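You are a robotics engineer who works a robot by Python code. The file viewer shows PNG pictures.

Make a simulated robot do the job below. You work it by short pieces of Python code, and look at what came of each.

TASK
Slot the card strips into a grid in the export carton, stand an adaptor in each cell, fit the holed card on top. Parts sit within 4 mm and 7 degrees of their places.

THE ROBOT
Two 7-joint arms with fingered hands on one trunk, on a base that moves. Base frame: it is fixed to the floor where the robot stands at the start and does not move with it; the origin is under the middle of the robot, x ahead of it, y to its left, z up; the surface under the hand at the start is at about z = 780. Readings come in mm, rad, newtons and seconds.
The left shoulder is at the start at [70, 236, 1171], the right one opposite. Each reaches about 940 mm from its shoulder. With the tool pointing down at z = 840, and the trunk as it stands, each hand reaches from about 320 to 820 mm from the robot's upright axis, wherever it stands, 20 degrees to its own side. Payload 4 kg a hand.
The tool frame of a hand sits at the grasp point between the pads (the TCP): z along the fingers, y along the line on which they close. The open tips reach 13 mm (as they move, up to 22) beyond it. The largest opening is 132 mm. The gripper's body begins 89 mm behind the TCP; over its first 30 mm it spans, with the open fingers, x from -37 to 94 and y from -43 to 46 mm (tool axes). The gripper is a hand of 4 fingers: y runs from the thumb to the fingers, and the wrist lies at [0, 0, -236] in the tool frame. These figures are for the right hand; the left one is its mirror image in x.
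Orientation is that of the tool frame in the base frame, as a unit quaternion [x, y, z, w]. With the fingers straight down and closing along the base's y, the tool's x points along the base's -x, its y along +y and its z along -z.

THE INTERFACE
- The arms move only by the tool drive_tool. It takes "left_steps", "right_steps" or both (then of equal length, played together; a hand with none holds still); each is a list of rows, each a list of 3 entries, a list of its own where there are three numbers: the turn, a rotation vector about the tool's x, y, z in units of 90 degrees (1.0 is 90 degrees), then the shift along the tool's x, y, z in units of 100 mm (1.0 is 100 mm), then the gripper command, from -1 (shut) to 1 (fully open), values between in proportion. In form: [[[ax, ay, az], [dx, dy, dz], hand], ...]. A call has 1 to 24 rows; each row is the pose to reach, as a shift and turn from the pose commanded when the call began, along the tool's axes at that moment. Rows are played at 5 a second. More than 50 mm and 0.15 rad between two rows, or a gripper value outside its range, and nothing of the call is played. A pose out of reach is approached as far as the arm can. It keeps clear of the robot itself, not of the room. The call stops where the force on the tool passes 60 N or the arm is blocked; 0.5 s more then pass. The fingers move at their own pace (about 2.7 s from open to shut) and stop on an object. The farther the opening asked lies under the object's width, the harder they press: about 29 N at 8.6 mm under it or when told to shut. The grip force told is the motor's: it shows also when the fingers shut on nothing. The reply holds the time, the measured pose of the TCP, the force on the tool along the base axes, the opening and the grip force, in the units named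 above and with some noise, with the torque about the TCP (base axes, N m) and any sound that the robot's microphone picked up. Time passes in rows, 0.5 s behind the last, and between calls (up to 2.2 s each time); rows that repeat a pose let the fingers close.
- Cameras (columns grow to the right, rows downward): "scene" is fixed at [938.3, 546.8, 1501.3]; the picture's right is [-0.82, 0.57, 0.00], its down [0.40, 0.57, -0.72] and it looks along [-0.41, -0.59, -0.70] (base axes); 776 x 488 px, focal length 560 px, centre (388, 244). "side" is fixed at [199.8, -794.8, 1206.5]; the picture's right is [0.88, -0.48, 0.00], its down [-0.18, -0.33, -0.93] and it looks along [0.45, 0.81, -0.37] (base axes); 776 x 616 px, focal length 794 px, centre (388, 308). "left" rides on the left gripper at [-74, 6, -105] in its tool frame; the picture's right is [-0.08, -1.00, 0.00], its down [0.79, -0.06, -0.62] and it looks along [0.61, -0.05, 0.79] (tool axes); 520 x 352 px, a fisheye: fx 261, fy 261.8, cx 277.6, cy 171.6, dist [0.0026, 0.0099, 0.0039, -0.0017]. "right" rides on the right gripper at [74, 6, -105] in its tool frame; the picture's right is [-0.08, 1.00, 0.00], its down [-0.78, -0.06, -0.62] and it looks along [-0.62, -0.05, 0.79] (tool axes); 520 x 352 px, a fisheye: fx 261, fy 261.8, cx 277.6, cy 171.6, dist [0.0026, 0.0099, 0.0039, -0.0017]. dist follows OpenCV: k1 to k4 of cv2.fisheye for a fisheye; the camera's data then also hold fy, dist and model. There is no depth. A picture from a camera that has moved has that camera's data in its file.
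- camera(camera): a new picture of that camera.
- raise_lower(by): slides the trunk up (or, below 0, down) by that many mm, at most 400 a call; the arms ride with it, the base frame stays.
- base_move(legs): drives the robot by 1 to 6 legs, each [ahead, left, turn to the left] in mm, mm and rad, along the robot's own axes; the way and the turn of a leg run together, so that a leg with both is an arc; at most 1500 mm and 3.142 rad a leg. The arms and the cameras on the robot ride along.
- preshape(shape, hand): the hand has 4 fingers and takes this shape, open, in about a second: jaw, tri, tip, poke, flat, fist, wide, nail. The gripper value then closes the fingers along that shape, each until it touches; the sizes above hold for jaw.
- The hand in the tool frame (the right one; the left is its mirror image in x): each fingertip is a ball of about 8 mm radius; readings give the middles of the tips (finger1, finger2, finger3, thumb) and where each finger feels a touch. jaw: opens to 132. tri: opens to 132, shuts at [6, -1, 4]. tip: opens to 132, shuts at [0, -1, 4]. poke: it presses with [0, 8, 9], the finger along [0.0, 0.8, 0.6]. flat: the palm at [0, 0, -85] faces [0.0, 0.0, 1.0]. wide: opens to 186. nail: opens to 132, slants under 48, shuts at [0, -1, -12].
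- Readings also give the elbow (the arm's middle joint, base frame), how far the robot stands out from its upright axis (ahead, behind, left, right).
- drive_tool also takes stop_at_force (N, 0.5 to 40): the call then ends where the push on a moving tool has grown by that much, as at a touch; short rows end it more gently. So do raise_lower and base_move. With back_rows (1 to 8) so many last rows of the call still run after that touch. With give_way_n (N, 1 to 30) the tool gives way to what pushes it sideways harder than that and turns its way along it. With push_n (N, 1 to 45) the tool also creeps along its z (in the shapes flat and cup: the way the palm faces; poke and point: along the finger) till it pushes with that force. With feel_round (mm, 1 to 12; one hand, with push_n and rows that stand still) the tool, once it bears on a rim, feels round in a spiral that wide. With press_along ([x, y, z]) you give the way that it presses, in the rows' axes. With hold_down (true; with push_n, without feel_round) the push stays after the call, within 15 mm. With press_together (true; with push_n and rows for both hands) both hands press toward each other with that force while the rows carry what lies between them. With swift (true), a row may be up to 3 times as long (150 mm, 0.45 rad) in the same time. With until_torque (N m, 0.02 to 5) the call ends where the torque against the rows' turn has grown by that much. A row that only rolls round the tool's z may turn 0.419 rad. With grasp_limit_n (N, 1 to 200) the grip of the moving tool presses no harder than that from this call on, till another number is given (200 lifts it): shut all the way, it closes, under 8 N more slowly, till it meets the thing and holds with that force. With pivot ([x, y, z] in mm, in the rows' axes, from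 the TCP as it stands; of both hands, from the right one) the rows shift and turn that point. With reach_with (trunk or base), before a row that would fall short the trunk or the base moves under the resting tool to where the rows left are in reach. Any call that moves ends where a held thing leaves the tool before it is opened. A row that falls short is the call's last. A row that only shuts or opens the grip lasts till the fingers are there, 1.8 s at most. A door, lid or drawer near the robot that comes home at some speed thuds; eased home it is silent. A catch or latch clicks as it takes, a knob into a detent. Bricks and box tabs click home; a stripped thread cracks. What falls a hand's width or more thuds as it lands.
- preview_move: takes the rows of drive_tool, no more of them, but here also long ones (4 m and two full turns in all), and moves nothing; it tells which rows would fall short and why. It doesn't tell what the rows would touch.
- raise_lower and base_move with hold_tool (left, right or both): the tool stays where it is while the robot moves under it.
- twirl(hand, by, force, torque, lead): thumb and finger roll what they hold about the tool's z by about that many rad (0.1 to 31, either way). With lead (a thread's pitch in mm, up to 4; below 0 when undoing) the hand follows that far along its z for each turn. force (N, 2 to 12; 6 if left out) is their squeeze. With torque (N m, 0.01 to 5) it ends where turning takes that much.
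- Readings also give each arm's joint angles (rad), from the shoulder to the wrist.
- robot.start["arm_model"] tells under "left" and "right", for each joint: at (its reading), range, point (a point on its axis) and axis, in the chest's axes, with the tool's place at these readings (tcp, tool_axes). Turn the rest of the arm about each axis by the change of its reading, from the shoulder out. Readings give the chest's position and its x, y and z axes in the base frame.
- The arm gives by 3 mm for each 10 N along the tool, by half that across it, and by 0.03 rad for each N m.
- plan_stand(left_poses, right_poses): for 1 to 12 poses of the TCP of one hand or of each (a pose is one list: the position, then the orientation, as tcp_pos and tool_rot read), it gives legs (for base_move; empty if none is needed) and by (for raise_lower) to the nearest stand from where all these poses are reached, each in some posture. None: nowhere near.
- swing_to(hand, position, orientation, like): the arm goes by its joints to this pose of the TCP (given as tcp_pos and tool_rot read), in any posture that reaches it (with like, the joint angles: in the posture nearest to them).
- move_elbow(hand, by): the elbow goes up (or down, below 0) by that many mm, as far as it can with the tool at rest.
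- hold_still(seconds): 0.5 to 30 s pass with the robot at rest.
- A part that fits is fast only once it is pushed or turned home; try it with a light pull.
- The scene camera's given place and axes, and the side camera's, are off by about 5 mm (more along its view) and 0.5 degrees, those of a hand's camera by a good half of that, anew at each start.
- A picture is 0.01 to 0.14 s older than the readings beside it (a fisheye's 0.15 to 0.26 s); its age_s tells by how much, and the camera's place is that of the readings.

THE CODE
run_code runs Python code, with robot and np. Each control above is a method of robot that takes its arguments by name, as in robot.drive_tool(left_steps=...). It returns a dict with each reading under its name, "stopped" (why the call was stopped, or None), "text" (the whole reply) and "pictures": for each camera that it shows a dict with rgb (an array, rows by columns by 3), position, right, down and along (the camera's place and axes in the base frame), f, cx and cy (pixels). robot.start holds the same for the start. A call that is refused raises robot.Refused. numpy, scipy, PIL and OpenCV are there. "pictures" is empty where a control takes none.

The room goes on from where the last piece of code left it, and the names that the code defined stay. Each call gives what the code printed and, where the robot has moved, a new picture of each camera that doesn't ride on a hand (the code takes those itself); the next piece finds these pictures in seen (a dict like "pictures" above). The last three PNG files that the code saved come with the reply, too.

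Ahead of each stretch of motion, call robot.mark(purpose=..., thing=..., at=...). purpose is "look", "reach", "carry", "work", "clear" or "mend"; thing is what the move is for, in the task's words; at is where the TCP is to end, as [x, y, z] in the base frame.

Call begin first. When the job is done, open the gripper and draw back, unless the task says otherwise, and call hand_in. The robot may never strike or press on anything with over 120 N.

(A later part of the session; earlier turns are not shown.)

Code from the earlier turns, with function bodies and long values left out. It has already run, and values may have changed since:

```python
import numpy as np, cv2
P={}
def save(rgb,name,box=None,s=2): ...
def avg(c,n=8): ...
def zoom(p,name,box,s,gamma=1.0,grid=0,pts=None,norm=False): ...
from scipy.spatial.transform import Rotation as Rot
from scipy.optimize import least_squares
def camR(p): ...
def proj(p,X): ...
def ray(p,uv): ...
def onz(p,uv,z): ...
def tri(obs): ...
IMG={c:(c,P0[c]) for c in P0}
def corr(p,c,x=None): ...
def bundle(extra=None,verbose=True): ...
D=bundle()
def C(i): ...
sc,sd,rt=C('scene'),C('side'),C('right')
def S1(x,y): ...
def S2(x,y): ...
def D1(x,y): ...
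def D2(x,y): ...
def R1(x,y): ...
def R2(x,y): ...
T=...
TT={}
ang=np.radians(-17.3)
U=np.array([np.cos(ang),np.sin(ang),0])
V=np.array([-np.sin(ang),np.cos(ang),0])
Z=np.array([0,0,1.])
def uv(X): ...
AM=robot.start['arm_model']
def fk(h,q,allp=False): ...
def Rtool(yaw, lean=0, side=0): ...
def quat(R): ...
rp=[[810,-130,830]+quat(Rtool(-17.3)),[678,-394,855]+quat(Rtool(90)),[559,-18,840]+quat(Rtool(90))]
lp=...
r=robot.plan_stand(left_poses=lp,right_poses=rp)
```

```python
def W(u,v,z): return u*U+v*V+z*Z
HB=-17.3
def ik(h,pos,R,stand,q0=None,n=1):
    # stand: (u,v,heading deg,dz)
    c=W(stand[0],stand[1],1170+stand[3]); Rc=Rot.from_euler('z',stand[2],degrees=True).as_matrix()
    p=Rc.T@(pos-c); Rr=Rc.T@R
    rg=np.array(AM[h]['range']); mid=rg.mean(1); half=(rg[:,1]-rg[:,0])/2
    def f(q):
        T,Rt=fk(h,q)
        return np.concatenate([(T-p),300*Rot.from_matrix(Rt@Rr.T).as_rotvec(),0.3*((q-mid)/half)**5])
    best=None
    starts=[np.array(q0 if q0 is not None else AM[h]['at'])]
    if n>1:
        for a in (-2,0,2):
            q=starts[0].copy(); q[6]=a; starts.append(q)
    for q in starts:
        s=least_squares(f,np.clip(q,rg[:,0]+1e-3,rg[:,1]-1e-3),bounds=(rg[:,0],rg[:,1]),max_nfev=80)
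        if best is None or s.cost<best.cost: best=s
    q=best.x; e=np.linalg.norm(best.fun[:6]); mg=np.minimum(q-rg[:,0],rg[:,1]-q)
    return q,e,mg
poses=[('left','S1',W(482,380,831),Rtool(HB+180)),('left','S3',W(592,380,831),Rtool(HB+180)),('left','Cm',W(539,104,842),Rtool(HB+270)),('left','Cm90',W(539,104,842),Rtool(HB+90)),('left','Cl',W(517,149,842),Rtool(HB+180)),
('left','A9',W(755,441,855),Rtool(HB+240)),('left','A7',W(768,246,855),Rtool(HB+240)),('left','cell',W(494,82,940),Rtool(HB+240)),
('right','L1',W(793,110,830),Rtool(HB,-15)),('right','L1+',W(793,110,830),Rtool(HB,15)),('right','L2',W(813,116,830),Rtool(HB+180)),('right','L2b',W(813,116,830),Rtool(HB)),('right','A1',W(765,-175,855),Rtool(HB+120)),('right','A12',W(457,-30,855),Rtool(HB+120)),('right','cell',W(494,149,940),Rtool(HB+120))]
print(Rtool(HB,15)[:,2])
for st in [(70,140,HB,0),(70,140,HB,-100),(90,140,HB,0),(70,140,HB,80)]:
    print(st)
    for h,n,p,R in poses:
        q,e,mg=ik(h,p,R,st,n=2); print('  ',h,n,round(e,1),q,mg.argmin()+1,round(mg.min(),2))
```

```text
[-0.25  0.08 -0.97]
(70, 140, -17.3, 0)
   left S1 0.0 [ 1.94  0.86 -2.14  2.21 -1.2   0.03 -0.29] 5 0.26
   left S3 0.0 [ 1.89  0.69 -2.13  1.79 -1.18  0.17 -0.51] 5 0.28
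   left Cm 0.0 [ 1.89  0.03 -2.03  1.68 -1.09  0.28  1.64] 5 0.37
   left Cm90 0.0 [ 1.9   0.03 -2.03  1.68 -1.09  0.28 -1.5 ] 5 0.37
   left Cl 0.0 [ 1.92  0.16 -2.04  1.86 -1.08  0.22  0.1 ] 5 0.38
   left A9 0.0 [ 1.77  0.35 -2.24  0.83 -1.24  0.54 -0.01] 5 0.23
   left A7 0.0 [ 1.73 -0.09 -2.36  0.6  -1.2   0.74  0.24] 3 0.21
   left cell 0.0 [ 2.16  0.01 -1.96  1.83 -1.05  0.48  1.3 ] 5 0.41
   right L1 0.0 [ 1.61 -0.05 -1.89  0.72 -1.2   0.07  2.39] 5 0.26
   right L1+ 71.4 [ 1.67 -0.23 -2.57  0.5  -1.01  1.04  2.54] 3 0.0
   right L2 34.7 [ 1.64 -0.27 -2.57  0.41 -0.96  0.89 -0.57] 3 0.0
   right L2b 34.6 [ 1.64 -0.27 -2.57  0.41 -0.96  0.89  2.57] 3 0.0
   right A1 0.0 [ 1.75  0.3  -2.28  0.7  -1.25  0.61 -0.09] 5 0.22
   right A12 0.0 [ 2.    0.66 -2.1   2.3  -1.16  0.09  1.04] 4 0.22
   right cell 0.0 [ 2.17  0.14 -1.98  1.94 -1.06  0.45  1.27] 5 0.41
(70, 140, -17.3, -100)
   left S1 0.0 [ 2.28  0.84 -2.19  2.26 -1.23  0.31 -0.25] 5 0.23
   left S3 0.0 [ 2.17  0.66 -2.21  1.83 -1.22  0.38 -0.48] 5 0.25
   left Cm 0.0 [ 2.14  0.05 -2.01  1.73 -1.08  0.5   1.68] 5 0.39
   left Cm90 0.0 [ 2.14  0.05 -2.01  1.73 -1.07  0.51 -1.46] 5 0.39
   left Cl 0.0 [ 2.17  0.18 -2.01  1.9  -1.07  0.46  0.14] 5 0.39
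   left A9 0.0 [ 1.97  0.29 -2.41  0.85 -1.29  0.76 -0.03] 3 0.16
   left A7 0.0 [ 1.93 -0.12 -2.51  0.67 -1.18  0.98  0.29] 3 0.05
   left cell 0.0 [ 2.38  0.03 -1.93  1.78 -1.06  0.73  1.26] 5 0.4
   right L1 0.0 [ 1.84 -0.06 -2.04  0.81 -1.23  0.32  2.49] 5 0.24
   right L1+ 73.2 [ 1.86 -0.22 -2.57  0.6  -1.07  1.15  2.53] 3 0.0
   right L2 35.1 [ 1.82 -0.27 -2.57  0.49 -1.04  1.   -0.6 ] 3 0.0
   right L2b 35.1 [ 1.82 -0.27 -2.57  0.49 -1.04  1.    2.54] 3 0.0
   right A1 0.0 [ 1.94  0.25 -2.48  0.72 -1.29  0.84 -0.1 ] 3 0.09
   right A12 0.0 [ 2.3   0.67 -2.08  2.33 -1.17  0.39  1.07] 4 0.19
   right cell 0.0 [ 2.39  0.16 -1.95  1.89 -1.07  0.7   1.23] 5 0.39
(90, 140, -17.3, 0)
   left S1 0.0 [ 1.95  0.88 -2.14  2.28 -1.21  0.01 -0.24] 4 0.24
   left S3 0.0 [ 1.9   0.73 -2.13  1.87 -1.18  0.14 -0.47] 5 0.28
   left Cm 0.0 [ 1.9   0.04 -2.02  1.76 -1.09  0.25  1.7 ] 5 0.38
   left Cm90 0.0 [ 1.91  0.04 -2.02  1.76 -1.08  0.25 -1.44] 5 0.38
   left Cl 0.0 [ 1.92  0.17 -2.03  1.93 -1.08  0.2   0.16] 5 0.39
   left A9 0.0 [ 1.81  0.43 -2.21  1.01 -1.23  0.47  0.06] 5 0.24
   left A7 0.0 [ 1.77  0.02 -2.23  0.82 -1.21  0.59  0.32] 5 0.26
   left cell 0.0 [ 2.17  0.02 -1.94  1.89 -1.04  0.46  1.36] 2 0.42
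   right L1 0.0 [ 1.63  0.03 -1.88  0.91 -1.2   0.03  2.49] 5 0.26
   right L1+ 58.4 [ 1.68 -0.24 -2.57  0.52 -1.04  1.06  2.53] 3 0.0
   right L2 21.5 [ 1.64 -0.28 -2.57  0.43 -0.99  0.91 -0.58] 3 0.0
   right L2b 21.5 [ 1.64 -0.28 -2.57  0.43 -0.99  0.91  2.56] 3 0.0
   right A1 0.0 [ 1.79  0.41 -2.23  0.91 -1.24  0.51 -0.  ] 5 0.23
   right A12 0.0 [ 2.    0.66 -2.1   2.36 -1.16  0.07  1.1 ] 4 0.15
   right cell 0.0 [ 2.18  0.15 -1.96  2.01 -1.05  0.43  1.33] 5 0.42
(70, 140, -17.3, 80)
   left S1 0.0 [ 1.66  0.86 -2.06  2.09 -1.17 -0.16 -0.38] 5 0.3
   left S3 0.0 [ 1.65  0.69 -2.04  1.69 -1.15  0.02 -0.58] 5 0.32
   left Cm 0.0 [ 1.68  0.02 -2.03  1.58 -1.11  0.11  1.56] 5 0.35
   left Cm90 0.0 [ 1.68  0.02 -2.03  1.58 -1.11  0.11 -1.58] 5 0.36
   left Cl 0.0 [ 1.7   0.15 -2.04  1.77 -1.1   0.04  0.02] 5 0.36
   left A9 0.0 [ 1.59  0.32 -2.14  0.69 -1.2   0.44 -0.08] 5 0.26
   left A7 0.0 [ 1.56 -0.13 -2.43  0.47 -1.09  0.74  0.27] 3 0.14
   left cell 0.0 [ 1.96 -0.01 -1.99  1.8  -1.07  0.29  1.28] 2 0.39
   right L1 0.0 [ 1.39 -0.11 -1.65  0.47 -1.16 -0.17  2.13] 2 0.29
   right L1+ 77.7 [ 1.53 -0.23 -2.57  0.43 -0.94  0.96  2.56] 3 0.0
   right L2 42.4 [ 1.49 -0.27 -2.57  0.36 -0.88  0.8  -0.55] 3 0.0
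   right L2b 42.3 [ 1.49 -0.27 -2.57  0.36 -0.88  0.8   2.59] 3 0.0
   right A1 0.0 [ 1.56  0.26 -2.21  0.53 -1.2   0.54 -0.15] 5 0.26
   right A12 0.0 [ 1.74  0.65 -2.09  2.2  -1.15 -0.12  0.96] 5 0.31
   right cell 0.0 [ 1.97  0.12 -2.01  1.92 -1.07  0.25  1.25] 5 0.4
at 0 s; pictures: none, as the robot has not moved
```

```python
def Rzy(z,y):
    z=np.array(z,float); z/=np.linalg.norm(z); y=np.array(y,float); y=y-z*(y@z); y/=np.linalg.norm(y)
    return np.array([np.cross(y,z),y,z]).T
st=(105,135,HB,0)
for h,n,p,R in poses+[('right','L2l',W(813,140,830),Rtool(HB,-5))]:
    q,e,mg=ik(h,p,R,st,n=2); print('  ',h,n,round(e,1),q,mg.argmin()+1,round(mg.min(),2))
for uu in (560,660):
  for zz in (1020,1100):
    print(uu,zz)
    for h,n,R in [('right','y=+u',Rzy(V,U)),('right','y=up',Rzy(V,Z)),('right','y=dn',Rzy(V,-Z)),('left','y=-u',Rzy(-V,-U)),('left','y=+u',Rzy(-V,U)),('left','y=up',Rzy(-V,Z)),('left','y=dn',Rzy(-V,-Z))]:
        q,e,mg=ik(h,W(uu,135,zz),R,st,n=2); print('  ',h,n,round(e,1),q,mg.argmin()+1,round(mg.min(),2))
```

```text
left S1 0.0 [ 1.95  0.92 -2.15  2.33 -1.22 -0.01 -0.23] 4 0.19
   left S3 0.0 [ 1.91  0.76 -2.13  1.93 -1.19  0.12 -0.45] 5 0.28
   left Cm 0.0 [ 1.91  0.06 -2.01  1.82 -1.08  0.23  1.74] 5 0.39
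   left Cm90 0.0 [ 1.91  0.06 -2.02  1.82 -1.08  0.24 -1.4 ] 5 0.39
   left Cl 0.0 [ 1.93  0.18 -2.03  1.99 -1.08  0.18  0.2 ] 5 0.39
   left A9 0.0 [ 1.84  0.49 -2.2   1.12 -1.22  0.43  0.1 ] 5 0.25
   left A7 0.0 [ 1.8   0.09 -2.19  0.97 -1.19  0.52  0.38] 5 0.27
   left cell 0.0 [ 2.18  0.03 -1.92  1.95 -1.04  0.45  1.41] 5 0.43
   right L1 0.0 [ 1.64  0.05 -1.87  1.   -1.21  0.    2.55] 5 0.26
   right L1+ 49.6 [ 1.68 -0.25 -2.57  0.54 -1.06  1.07  2.53] 3 0.0
   right L2 12.8 [ 1.65 -0.3  -2.57  0.44 -1.01  0.91 -0.58] 3 0.0
   right L2b 12.7 [ 1.65 -0.3  -2.57  0.44 -1.01  0.91  2.56] 3 0.0
   right A1 0.0 [ 1.82  0.46 -2.21  1.04 -1.23  0.45  0.06] 5 0.24
   right A12 0.0 [ 2.    0.65 -2.09  2.41 -1.16  0.06  1.16] 4 0.1
   right cell 0.0 [ 2.19  0.13 -1.94  2.04 -1.04  0.43  1.38] 5 0.42
   right L2l 2.1 [ 1.64 -0.35 -2.57  0.42 -0.99  0.86  2.62] 3 0.0
560 1020
   right y=+u 0.0 [ 0.42  0.65 -0.36  2.02 -0.97  0.44  2.45] 5 0.5
   right y=up 0.0 [ 0.77  0.98 -1.    2.06 -0.36  0.55  1.08] 4 0.46
   right y=dn 0.0 [ 1.06  1.05 -1.39  2.06 -0.11  0.56 -1.98] 4 0.45
   left y=-u 0.0 [ 0.93  1.03 -1.21  2.06 -0.21  0.56 -0.44] 4 0.45
   left y=+u 0.0 [ 0.42  0.65 -0.36  2.02 -0.97  0.44  2.45] 5 0.5
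   left y=up 0.0 [ 0.87  1.02 -1.14  2.06 -0.26  0.56  1.11] 4 0.46
   left y=dn 0.0 [ 1.06  1.05 -1.39  2.06 -0.11  0.57 -1.98] 4 0.45
560 1100
   right y=+u 0.0 [ 0.54  0.61 -0.26  2.09 -1.03  0.4   2.67] 7 0.34
   right y=up 0.0 [ 0.65  0.83 -0.53  2.12 -0.71  0.47  1.18] 4 0.4
   right y=dn 0.0 [ 1.19  1.08 -1.32  2.14 -0.13  0.53 -1.79] 4 0.38
   left y=-u 0.0 [ 0.96  1.03 -1.01  2.13 -0.32  0.52 -0.28] 4 0.38
   left y=+u 0.0 [ 0.54  0.61 -0.26  2.09 -1.03  0.4   2.67] 7 0.34
   left y=up 0.0 [ 0.85  0.99 -0.86  2.13 -0.42  0.51  1.26] 4 0.38
   left y=dn 0.0 [ 1.2   1.09 -1.33  2.14 -0.13  0.53 -1.79] 4 0.38
660 1020
   right y=+u 0.0 [ 0.72  0.6  -0.57  1.63 -0.98  0.57  2.35] 5 0.49
   right y=up 0.0 [ 0.93  0.8  -1.02  1.69 -0.5   0.7   1.02] 4 0.83
   right y=dn 0.0 [ 1.21  0.87 -1.47  1.71 -0.09  0.73 -1.91] 4 0.81
   left y=-u 0.0 [ 0.99  0.82 -1.12  1.69 -0.4   0.71 -0.5 ] 4 0.82
   left y=+u 0.0 [ 0.72  0.6  -0.57  1.63 -0.98  0.57  2.35] 5 0.49
   left y=up 0.0 [ 0.97  0.81 -1.08  1.69 -0.44  0.71  1.05] 4 0.82
   left y=dn 0.0 [ 1.21  0.87 -1.47  1.71 -0.09  0.74 -1.91] 4 0.81
660 1100
   right y=+u 0.0 [ 0.81  0.58 -0.47  1.7  -1.03  0.52  2.51] 5 0.43
   right y=up 0.0 [ 1.02  0.81 -0.93  1.75 -0.55  0.65  1.16] 4 0.76
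   right y=dn 0.0 [ 1.29  0.9  -1.36  1.77 -0.17  0.7  -1.8 ] 4 0.74
   left y=-u 0.0 [ 1.04  0.82 -0.95  1.76 -0.52  0.66 -0.4 ] 4 0.76
   left y=+u 0.0 [ 0.81  0.58 -0.47  1.7  -1.03  0.52  2.51] 5 0.44
   left y=up 0.0 [ 1.06  0.83 -1.    1.76 -0.48  0.67  1.2 ] 4 0.75
   left y=dn 0.0 [ 1.29  0.9  -1.36  1.77 -0.17  0.7  -1.8 ] 4 0.74
at 0 s; pictures: none, as the robot has not moved
```

```python
st=(108,165,HB,0)
for h,n,p,R in poses+[('right','L2l',W(813,140,830),Rtool(HB,-8)),('right','L2l',W(813,94,830),Rtool(HB,-8)),('right','L2l',W(813,94,900),Rtool(HB,-10)),('right','L1',W(793,88,830),Rtool(HB,-5))]:
    q,e,mg=ik(h,p,R,st,n=2); print('  ',h,n,round(e,1),q,mg.argmin()+1,round(mg.min(),2))
from scipy.spatial.transform import Slerp
LAST={'r':robot.start}
def read(n=1):
    rs=[robot.camera(camera='scene') for i in range(n)]
    return rs
r=robot.camera(camera='scene'); print([k for k in r]); print(r['text'][:600])
```

```text
left S1 0.0 [ 1.94  0.82 -2.13  2.34 -1.2  -0.01 -0.12] 4 0.18
   left S3 0.0 [ 1.9   0.69 -2.12  1.94 -1.17  0.12 -0.37] 5 0.29
   left Cm 0.0 [ 1.9  -0.02 -2.    1.75 -1.09  0.25  1.77] 2 0.38
   left Cm90 0.0 [ 1.91 -0.02 -2.    1.75 -1.08  0.26 -1.37] 2 0.38
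   left Cl 0.0 [ 1.93  0.1  -2.01  1.94 -1.07  0.2   0.24] 5 0.4
   left A9 0.0 [ 1.84  0.46 -2.19  1.16 -1.21  0.42  0.17] 5 0.25
   left A7 0.0 [ 1.8   0.03 -2.19  0.94 -1.19  0.54  0.42] 5 0.28
   left cell 0.0 [ 2.17 -0.05 -1.9   1.88 -1.04  0.47  1.42] 2 0.35
   right L1 0.0 [ 1.65  0.14 -1.88  1.1  -1.2  -0.01  2.55] 5 0.27
   right L1+ 43.1 [ 1.68 -0.21 -2.57  0.54 -1.1   1.06  2.46] 3 0.0
   right L2 4.8 [ 1.65 -0.26 -2.57  0.45 -1.04  0.92 -0.64] 3 0.0
   right L2b 4.8 [ 1.65 -0.26 -2.57  0.45 -1.04  0.92  2.51] 3 0.0
   right A1 0.0 [ 1.82  0.51 -2.21  1.03 -1.23  0.45 -0.  ] 5 0.23
   right A12 0.0 [ 2.02  0.76 -2.11  2.44 -1.18  0.05  1.08] 4 0.08
   right cell 0.0 [ 2.2   0.22 -1.95  2.12 -1.05  0.41  1.36] 4 0.4
   right L2l 0.0 [ 1.64 -0.17 -2.1   0.57 -1.21  0.39  2.39] 2 0.24
   right L2l 0.0 [ 1.66 -0.   -2.03  0.75 -1.21  0.3   2.39] 5 0.25
   right L2l 0.0 [ 1.82  0.04 -2.07  0.9  -1.22  0.36  2.48] 5 0.25
   right L1 0.0 [ 1.69  0.03 -2.06  0.84 -1.22  0.35  2.43] 5 0.25
['stopped', 'text', 'taken', 'pictures']
taken
at 0 s; pictures: none, as the robot has not moved
```

```python
ST={}
def upd(r):
    ST['r']=r; return r
def pose(h,r=None):
    r=r or ST['r']; return np.array(r[h+'_tcp_pos'],float),Rot.from_quat(r[h+'_tool_rot']).as_matrix()
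def show(h,r=None):
    r=r or ST['r']; p,R=pose(h,r)
    print(h,'t',r['clock'],'stop',r['stopped'],'uvz',uv(p),'y',uv(R[:,1]).round(3).tolist(),'z',uv(R[:,2]).round(3).tolist(),'F',r[h+'_wrist_force'],'open',r[h+'_opening'],'gf',r[h+'_gripper_force'])
    print('   tips',r[h+'_fingertips'],'q',r[h+'_joint angles'])
    for k in r:
        if ('touch' in k and k.startswith(h)) or 'sound' in k or 'heard' in k: print('   ',k,r[k])
th=np.radians(HB); d=(W(102,165,0))[:2]
al=Rot.from_euler('z',-th/2).as_matrix()[:2,:2]@d/(np.sin(th/2)/(th/2))
endL=Rot.from_euler('z',th).apply([432.6,219.2,1038.6])+W(102,165,0)
robot.mark(purpose='reach',thing='short card strip',at=endL.tolist())
r=upd(robot.base_move(legs=[[float(al[0]),float(al[1]),float(th)]]))
print(r['text'])
r=upd(robot.preshape(shape='tip',hand='left'))
print(r['text'])
```

```text
clock: 2.2
left_tcp_pos: [624.8, 204.4, 1038.1]
left_tool_rot: [0.148, 0.989, -0.001, 0.0]
left_wrist_force: [-0.2, 0.1, 0.4]
left_ft_torque: [0.0, -0.02, 0.0]
left_opening: 132.0
left_gripper_force: 0.0
left_shape: jaw
left_fingertips: [[-23.6, 74.7, 4.9], [-1.0, 74.4, 4.8], [23.7, 74.2, 4.9], [0.3, -76.1, 3.6]]
left_joint angles: [2.36, 0.785, -1.946, 2.131, -1.461, 0.564, -1.868]
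left_elbow: [536.3, 485.4, 1351.9]
right_tcp_pos: [619.1, -178.4, 1097.7]
right_tool_rot: [0.148, 0.989, -0.001, -0.001]
right_wrist_force: [0.5, 0.0, -0.2]
right_ft_torque: [0.02, 0.0, 0.01]
right_opening: 131.8
right_gripper_force: 0.0
right_shape: jaw
right_fingertips: [[23.7, 74.1, 5.0], [-0.1, 73.6, 5.3], [-23.3, 74.3, 5.0], [0.8, -75.7, 4.2]]
right_joint angles: [2.365, 0.391, -2.047, 1.574, -1.463, 0.719, 1.045]
right_elbow: [348.7, -296.8, 1396.1]
trunk travel left (down, up): [-650.0, 290.0]
robot x, y, heading: [148.7, 120.1, -0.297]
stands out: [594.0, 288.0, 537.0, 421.0]
chest position: [150.1, 121.2, 1171.2]
chest axes: [[0.9565, -0.2916, -0.0035], [0.2916, 0.9565, -0.0006], [0.0035, -0.0004, 1.0]]
clock: 3.1
left_tcp_pos: [624.8, 204.2, 1038.0]
left_tool_rot: [0.148, 0.989, 0.0, 0.0]
left_wrist_force: [-0.7, -0.5, 0.4]
left_ft_torque: [0.0, 0.02, -0.01]
left_opening: 132.1
left_gripper_force: 0.1
left_shape: tip
left_fingertips: [[-23.4, 100.3, -11.0], [-1.0, 74.4, 4.8], [22.7, 100.7, -11.2], [0.3, -76.1, 3.6]]
left_joint angles: [2.358, 0.784, -1.948, 2.131, -1.461, 0.562, -1.869]
left_elbow: [536.3, 485.4, 1351.9]
right_tcp_pos: [619.1, -178.7, 1097.6]
right_tool_rot: [0.148, 0.989, -0.001, -0.001]
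right_wrist_force: [-0.1, 0.0, -1.1]
right_ft_torque: [0.02, -0.01, 0.01]
right_opening: 131.8
right_gripper_force: 0.0
right_shape: jaw
right_fingertips: [[23.7, 74.1, 5.0], [-0.1, 73.6, 5.3], [-23.3, 74.3, 5.0], [0.8, -75.7, 4.2]]
right_joint angles: [2.365, 0.391, -2.047, 1.574, -1.463, 0.719, 1.044]
right_elbow: [344.2, -296.6, 1398.8]
trunk travel left (down, up): [-650.0, 290.0]
robot x, y, heading: [148.5, 120.1, -0.297]
stands out: [594.0, 288.0, 537.0, 421.0]
chest position: [149.8, 121.1, 1171.2]
chest axes: [[0.9565, -0.2917, -0.0034], [0.2917, 0.9565, -0.0005], [0.0034, -0.0005, 1.0]]
at 3 s; pictures: scene, side
```

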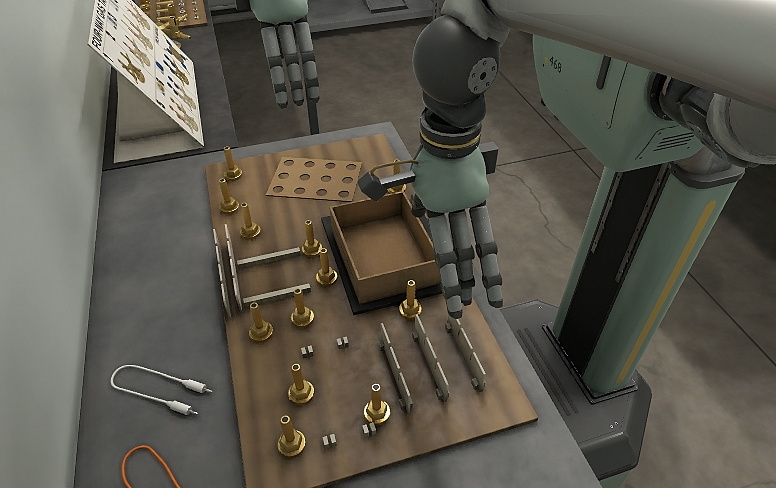

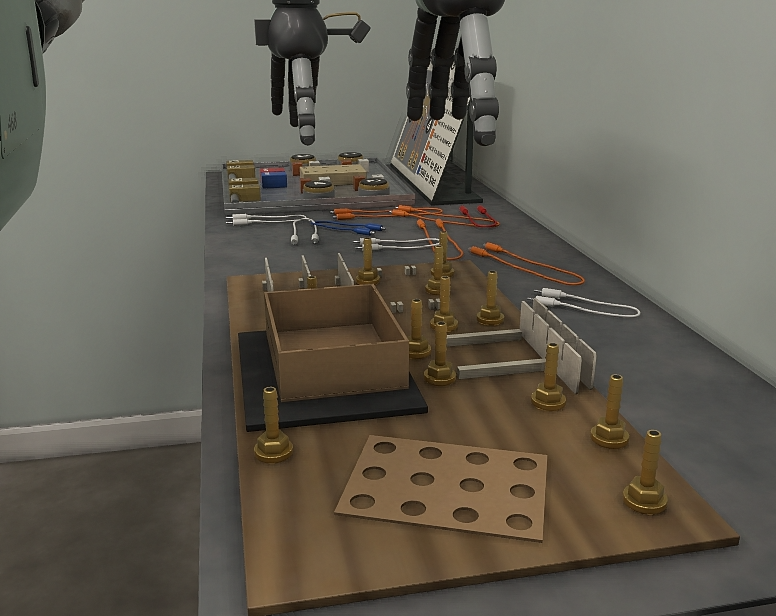

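```python
from scipy.ndimage import gaussian_filter1d
GR={'left':1.0,'right':1.0}
def gv(mm): return float(np.clip(mm/66.0-1,-1,1))
def plan(p0,R0,g0,wps,vmax=42,wmax=0.135,smooth=0.6,N=None,ease=True):
    # wps: list of (pos,R or None,opening value or None). returns list of (pos,R,g)
    Ps=[np.array(p0,float)];Rs=[R0];Gs=[g0]
    for w in wps:
        Ps.append(np.array(w[0],float)); Rs.append(w[1] if w[1] is not None else Rs[-1]); Gs.append(w[2] if len(w)>2 and w[2] is not None else Gs[-1])
    dp=[];dq=[];dg=[]
    for i in range(len(wps)):
        a=Rot.from_matrix(Rs[i].T@Rs[i+1]).as_rotvec()
        L=max(np.linalg.norm(Ps[i+1]-Ps[i])/vmax,np.linalg.norm(a)/wmax,0.05)
        n=max(2,int(L*40))
        for t in np.arange(n)/n:
            dp.append(Ps[i]+(Ps[i+1]-Ps[i])*t); dq.append(Rot.from_matrix(Rs[i]@Rot.from_rotvec(a*t).as_matrix()).as_quat()); dg.append(Gs[i]+(Gs[i+1]-Gs[i])*t)
    dp.append(Ps[-1]);dq.append(Rot.from_matrix(Rs[-1]).as_quat());dg.append(Gs[-1])
    dq=np.array(dq)
    for i in range(1,len(dq)):
        if dq[i]@dq[i-1]<0: dq[i]*=-1
    A=np.hstack([dp,dq,np.array(dg)[:,None]])
    if smooth and len(wps)>1:
        k=int(smooth*40*3)+1
        A=np.vstack([np.repeat(A[:1],k,0),A,np.repeat(A[-1:],k,0)])
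        A=gaussian_filter1d(A,smooth*40,axis=0,mode='nearest',truncate=3)
    A[:,3:7]/=np.linalg.norm(A[:,3:7],axis=1)[:,None]
    RR=Rot.from_quat(A[:,3:7])
    ds=np.maximum(np.linalg.norm(np.diff(A[:,:3],axis=0),axis=1)/vmax,(RR[:-1].inv()*RR[1:]).magnitude()/wmax)+1e-9
    s=np.concatenate([[0],np.cumsum(ds)]); Ltot=s[-1]
    if N is None: N=int(np.ceil(Ltot+(1.5 if ease and Ltot>1 else 0)))
    N=max(N,1)
    w=np.ones(N)
    if ease and N>=3: w[0]=0.5; w[-1]=0.35; w[-2]=min(w[-2],0.75)
    ss=np.cumsum(w)/w.sum()*Ltot
    out=[]
    for x in ss:
        a=np.array([np.interp(x,s,A[:,j]) for j in range(8)])
        out.append((a[:3],Rot.from_quat(a[3:7]).as_matrix(),float(a[7])))
    out[-1]=(Ps[-1],Rs[-1],Gs[-1])
    return out
def torows(p0,R0,path):
    return [[(Rot.from_matrix(R0.T@R).as_rotvec()/(np.pi/2)).tolist(),(R0.T@(p-p0)/100).tolist(),float(np.clip(g,-1,1))] for p,R,g in path]
def go(h,wps,hold=0,preview=False,quiet=False,gnow=None,**kw):
    pk={k:kw.pop(k) for k in ('vmax','wmax','smooth','N','ease') if k in kw}
    p0,R0=pose(h)
    path=plan(p0,R0,GR[h] if gnow is None else gnow,wps,**pk); path+= [path[-1]]*hold
    if preview:
        print(len(path),robot.preview_move(**{h+'_steps':torows(p0,R0,path[:24])})['text']); return path
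    while path:
        part,path=path[:24],path[24:]
        r=upd(robot.drive_tool(**{h+'_steps':torows(p0,R0,part)},**kw)); GR[h]=part[-1][2]
        if r['stopped']: break
        p0,R0=part[-1][0],part[-1][1]
    if not quiet:
        show(h); p,R=pose(h); print('   err',uv(p-part[-1][0]),np.degrees(uv(Rot.from_matrix(R@part[-1][1].T).as_rotvec())))
    return r
def snap(c,name,n=6):
    p=avg(c,n); IMG[name]=(c,p); return C(name)
RS=Rtool(HB+180)
tgt=W(482.3,380,885)
robot.mark(purpose='reach',thing='short card strip',at=W(482.3,380,836).tolist())
r=upd(robot.preshape(shape='jaw',hand='left'))
go('left',[(tgt,RS,gv(24))],preview=True)
r=go('left',[(tgt,RS,gv(24))])
l1=snap('left','l1')
zoom(l1,'a.png',(0,0,520,352),2.5,0.8,20)
s=avg('side'); zoom(s,'b.png',(180,100,400,330),5,0.7,10)
```

```text
14 every row is in reach
left fingertips at the last pose, as now bent (base frame): [[507.0, 265.0, 881.0], [501.0, 243.0, 881.0], [493.0, 221.0, 881.0], [644.0, 198.0, 882.0]]
left t 7.6 stop None uvz [481.64 381.49 884.8 ] y [-1.0, 0.005, 0.004] z [-0.004, -0.002, -1.0] F [-0.1, 0.2, -0.5] open 23.5 gf 0.2
   tips [[-23.4, 20.0, 5.1], [0.0, 19.7, 5.1], [23.1, 20.6, 5.1], [0.2, -21.1, 4.7]] q [2.154, 0.822, -2.164, 2.386, -1.194, 0.162, -0.103]
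   err [-0.66  1.49 -0.2 ] [-0.12  0.23 -0.27]
at 8 s; pictures: scene, side, a.png, b.png
```

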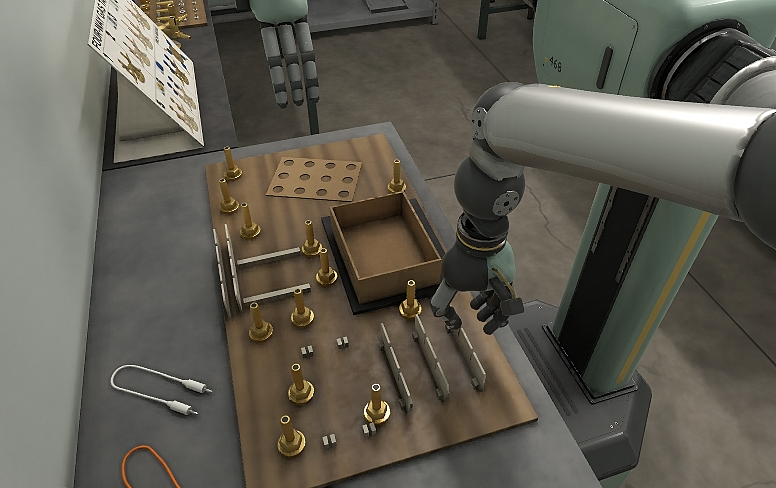

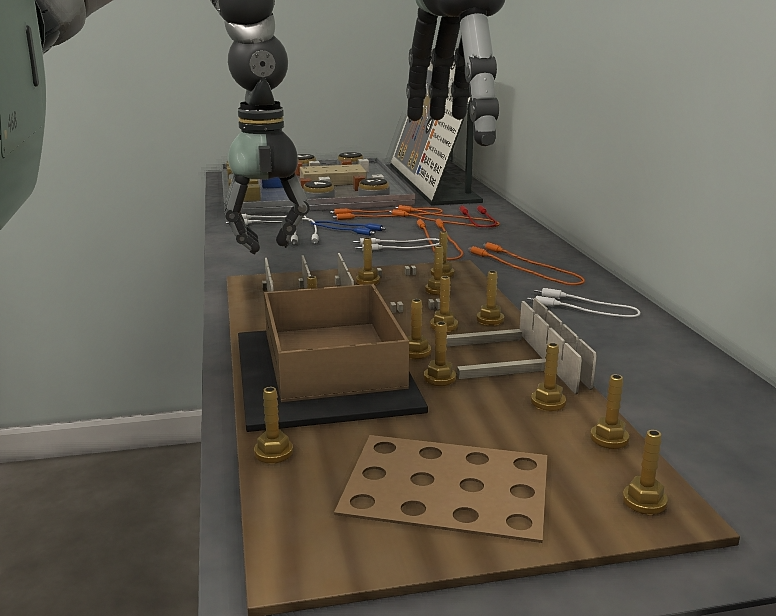

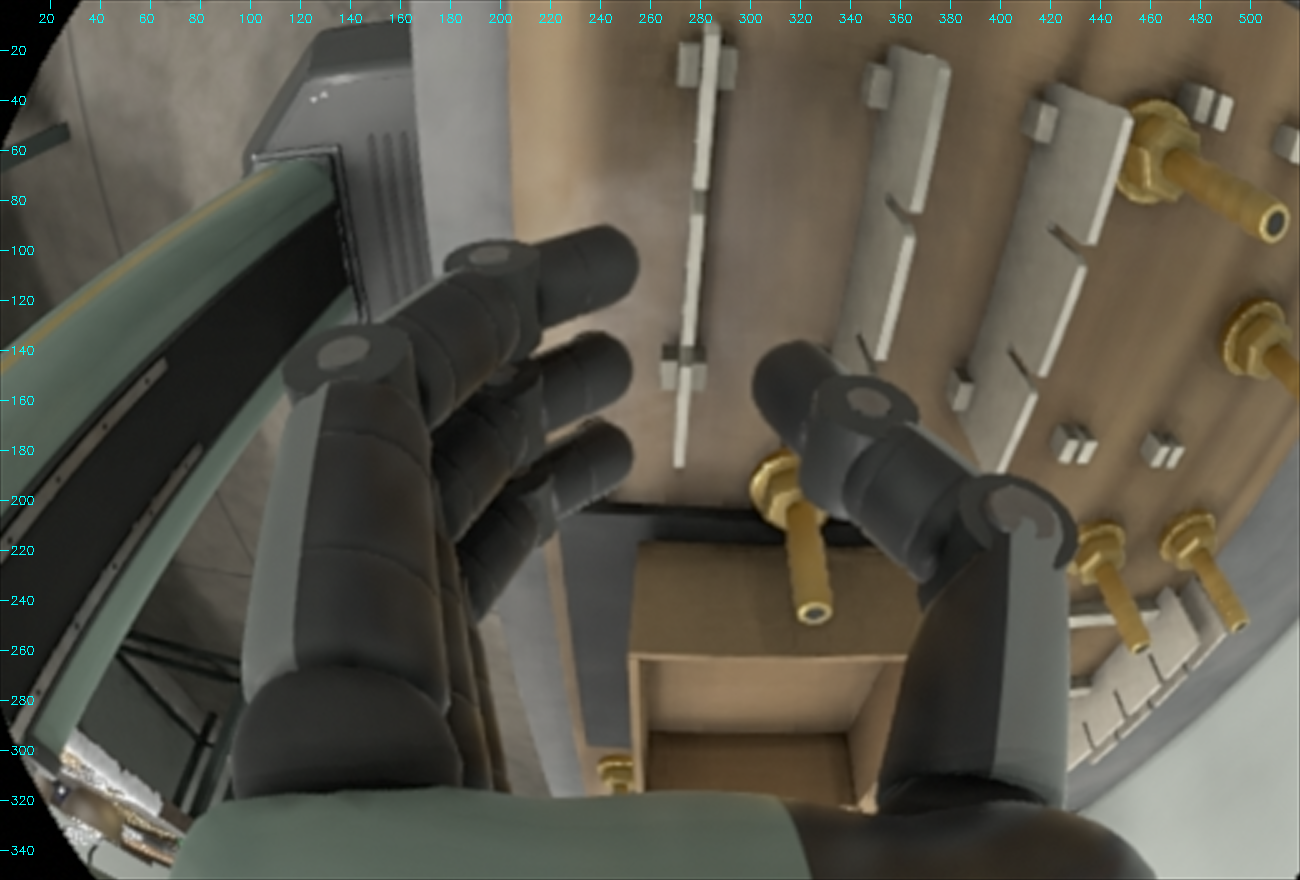

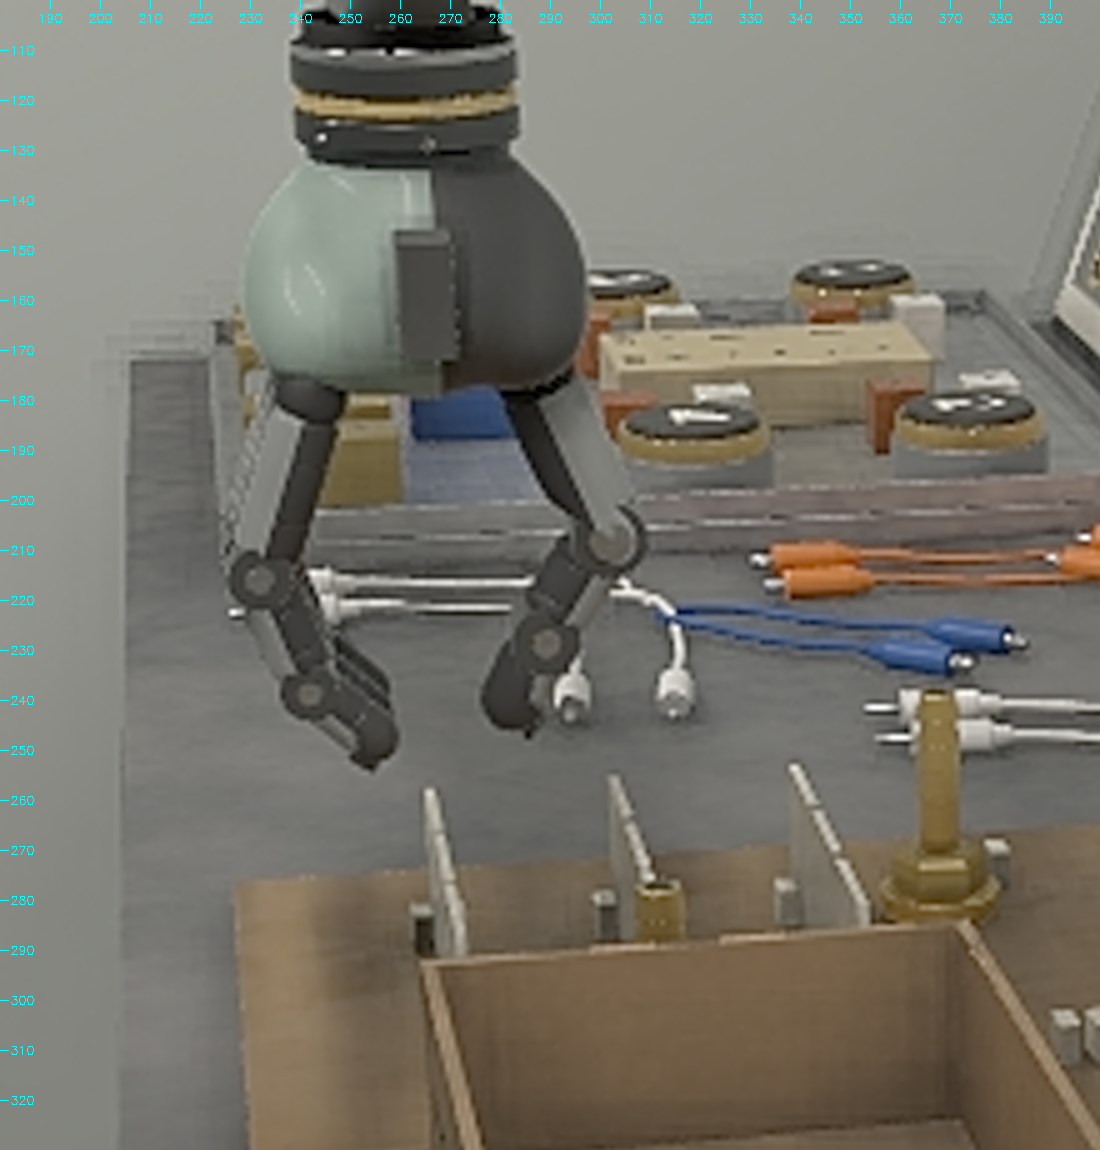

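```python
pts=[proj(l1,D[n])[0] for n in ['A10','A11','A6','A7','k3']]+[proj(l1,TT[n])[0] for n in TT if n[0]=='S' or n[:4]=='clip']
zoom(l1,'a.png',(250,0,400,200),6.5,0.9,10,pts)
zoom(l1,'b.png',(370,20,520,200),7,0.9,10,pts)
zoom(l1,'c.png',(235,190,520,320),4.6,0.9,10,pts)
```

```text
at 8 s; pictures: a.png, b.png, c.png
```

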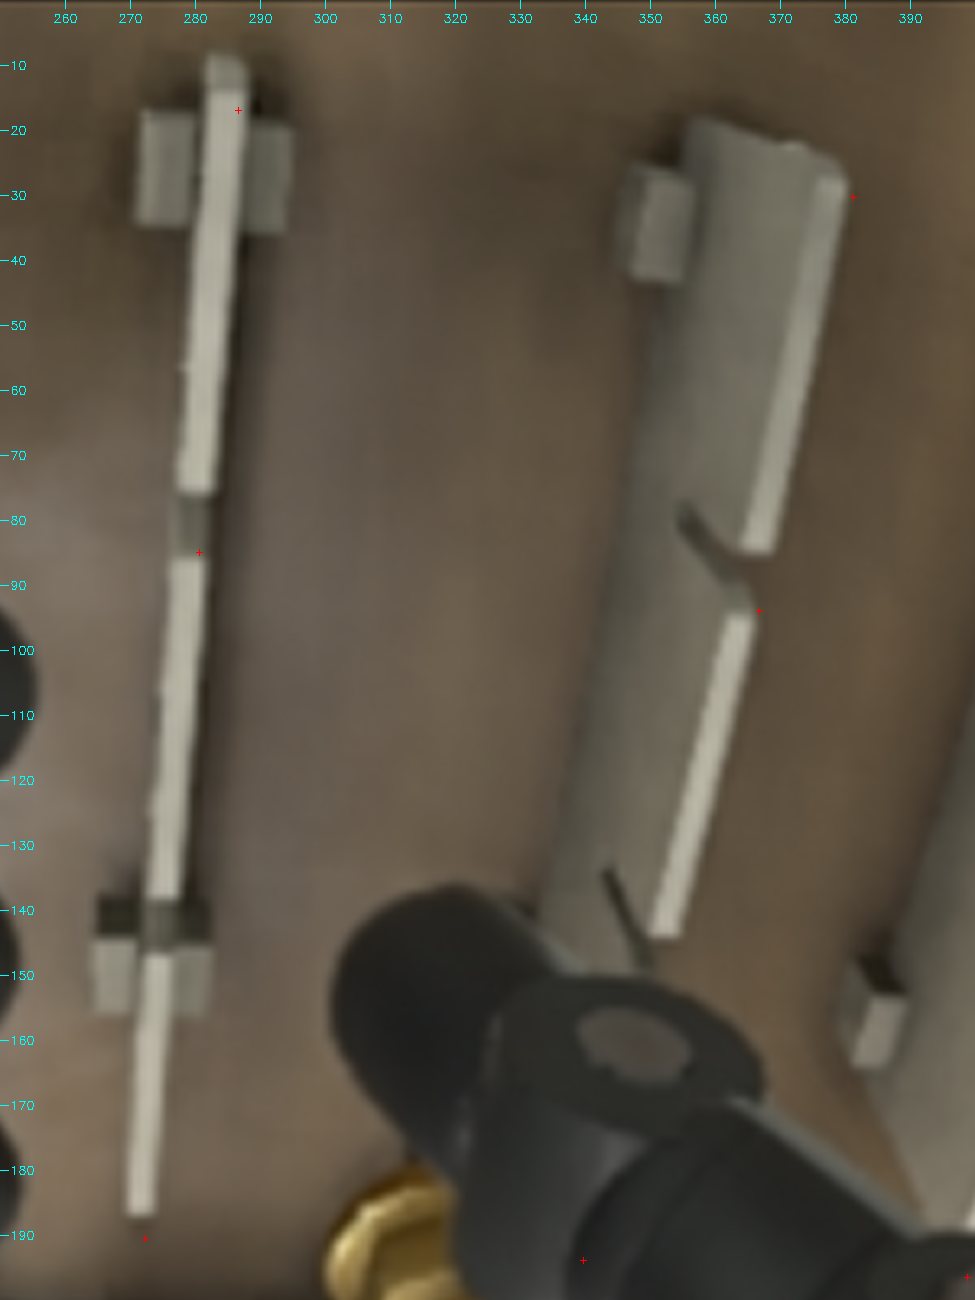

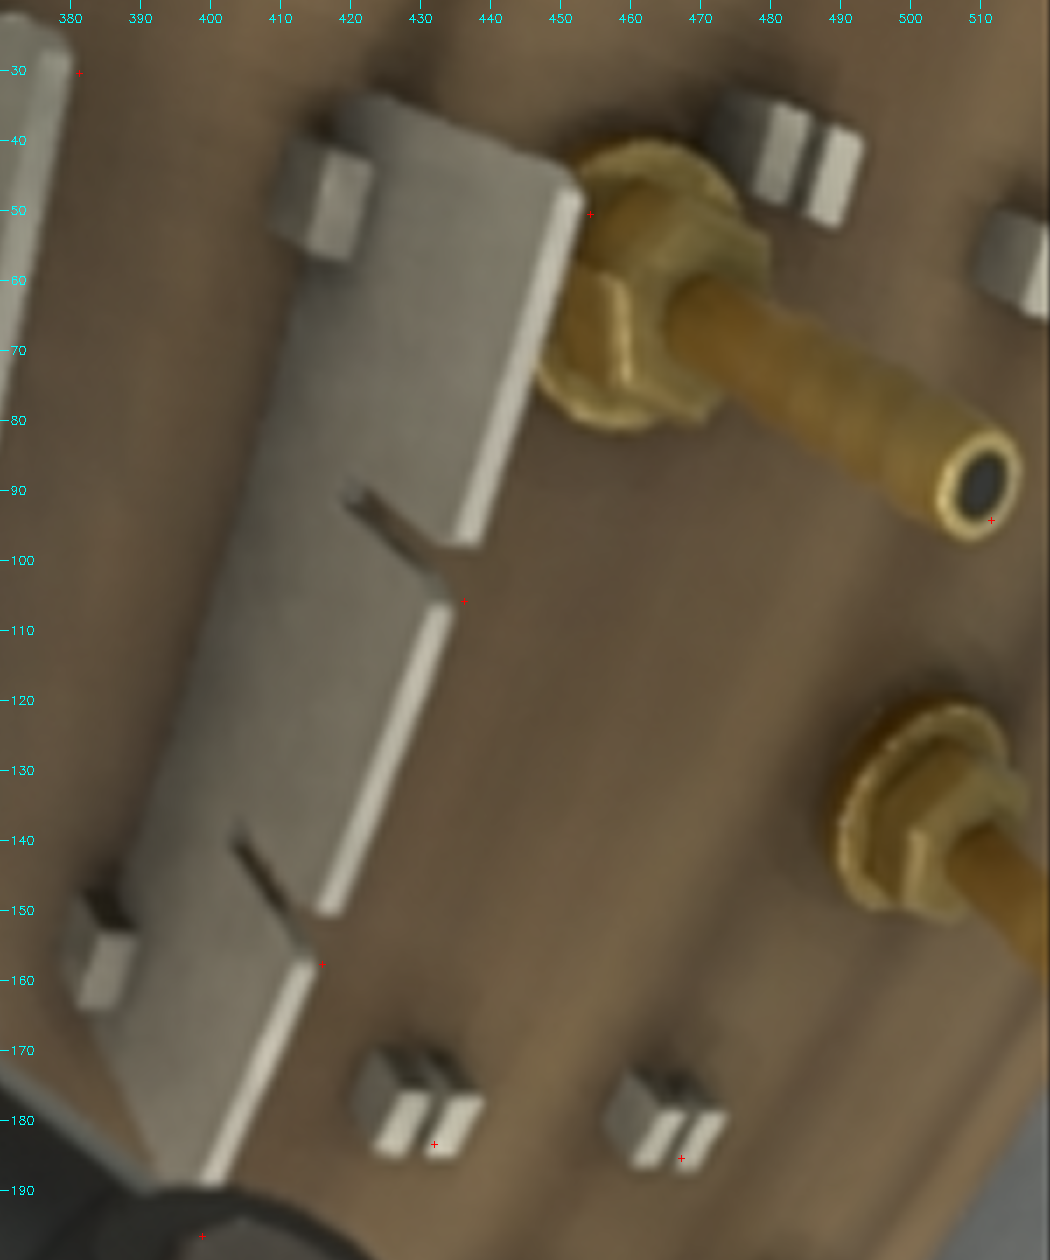

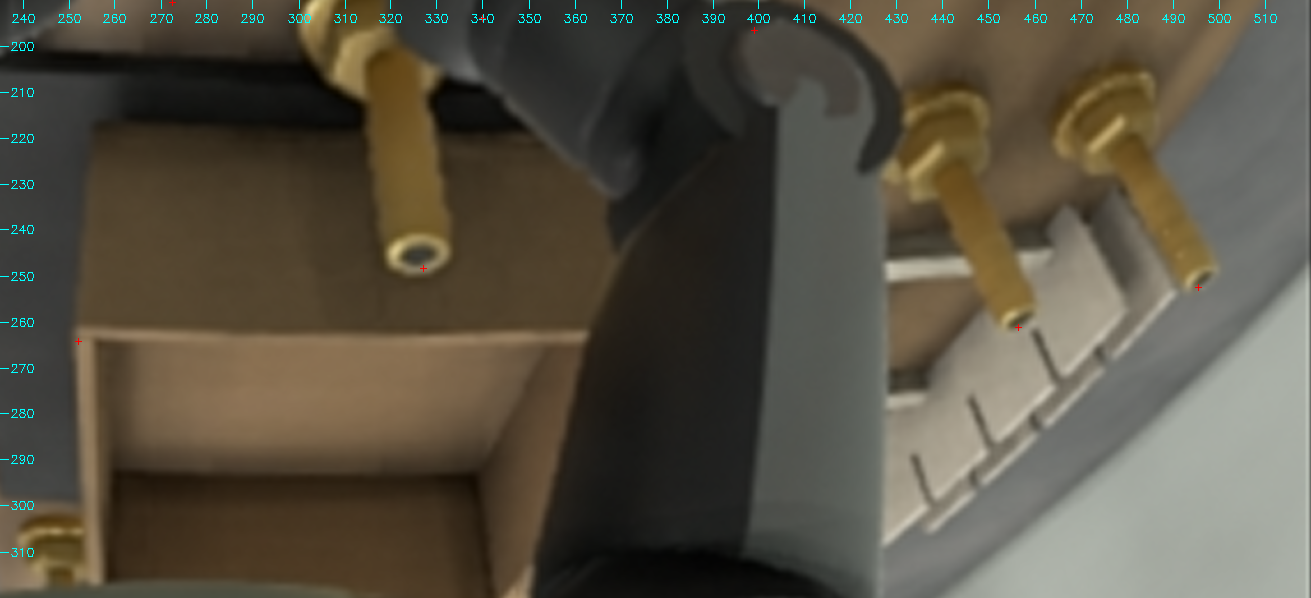

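```python
from scipy.ndimage import map_coordinates
def gray(p): return np.asarray(p['rgb'],float).mean(2)
def samp(g,uvs): return map_coordinates(g,[uvs[...,1]-0.5,uvs[...,0]-0.5],order=1,mode='nearest')
def ballpts(p,X,rad,a0,a1,n=14,sr=5):
    d=X-p['position']; L=np.linalg.norm(d); d/=L
    e1=camR(p)[0]-d*(camR(p)[0]@d); e1/=np.linalg.norm(e1); e2=np.cross(d,e1); g=gray(p); out=[]
    c=proj(p,X)[0]
    for a in np.radians(np.linspace(a0,a1,n)):
        q=proj(p,X+rad*(np.cos(a)*e1+np.sin(a)*e2))[0]; dd=(q-c)/np.linalg.norm(q-c)
        t=np.arange(-sr,sr+.01,0.1); pr=samp(g,q+t[:,None]*dd); gr=np.abs(gaussian_filter1d(pr,6,order=1,mode='nearest'))
        out.append(q+t[gr.argmax()]*dd)
    return np.array(out)
def tipsW(h,r=None):
    r=r or ST['r']; p,R=pose(h,r); return p+np.array(r[h+'_fingertips'])@R.T
tw=tipsW('left')
BP=[ballpts(l1,tw[0],8,-100,70,sr=6),ballpts(l1,tw[1],8,-90,70,sr=6),ballpts(l1,tw[2],8,-80,60,sr=6),ballpts(l1,tw[3],9,150,300,sr=6)]
zoom(l1,'a.png',(200,80,350,210),8,0.7,10,list(np.vstack(BP))+list(proj(l1,tw)))
for X,b in zip(tw,BP):
    rays=np.array([ray(l1,q) for q in b]); L=np.linalg.norm(X-l1['position'])
    def f(x):
        d=ray(l1,x[:2]); return np.linalg.norm(np.cross(rays,d),axis=1)*L-x[2]
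    s=least_squares(f,[*proj(l1,X)[0],8],loss='soft_l1',f_scale=0.2); print(s.x,proj(l1,X)[0],np.abs(s.fun).max())
r1=snap('right','r1')
zoom(r1,'b.png',(0,0,520,352),2.5,0.8,20,[proj(r1,D[n])[0] for n in D])
```

```text
[239.39 106.45   7.6 ] [237.43 106.18] 0.1488635936764755
[237.78 147.86   7.84] [238.26 148.4 ] 0.19762453493135368
[239.32 182.15   7.89] [237.34 182.74] 0.7588338279086377
[318.65 154.68   9.27] [317.63 154.21] 0.37780379302713385
at 8 s; pictures: a.png, b.png
```

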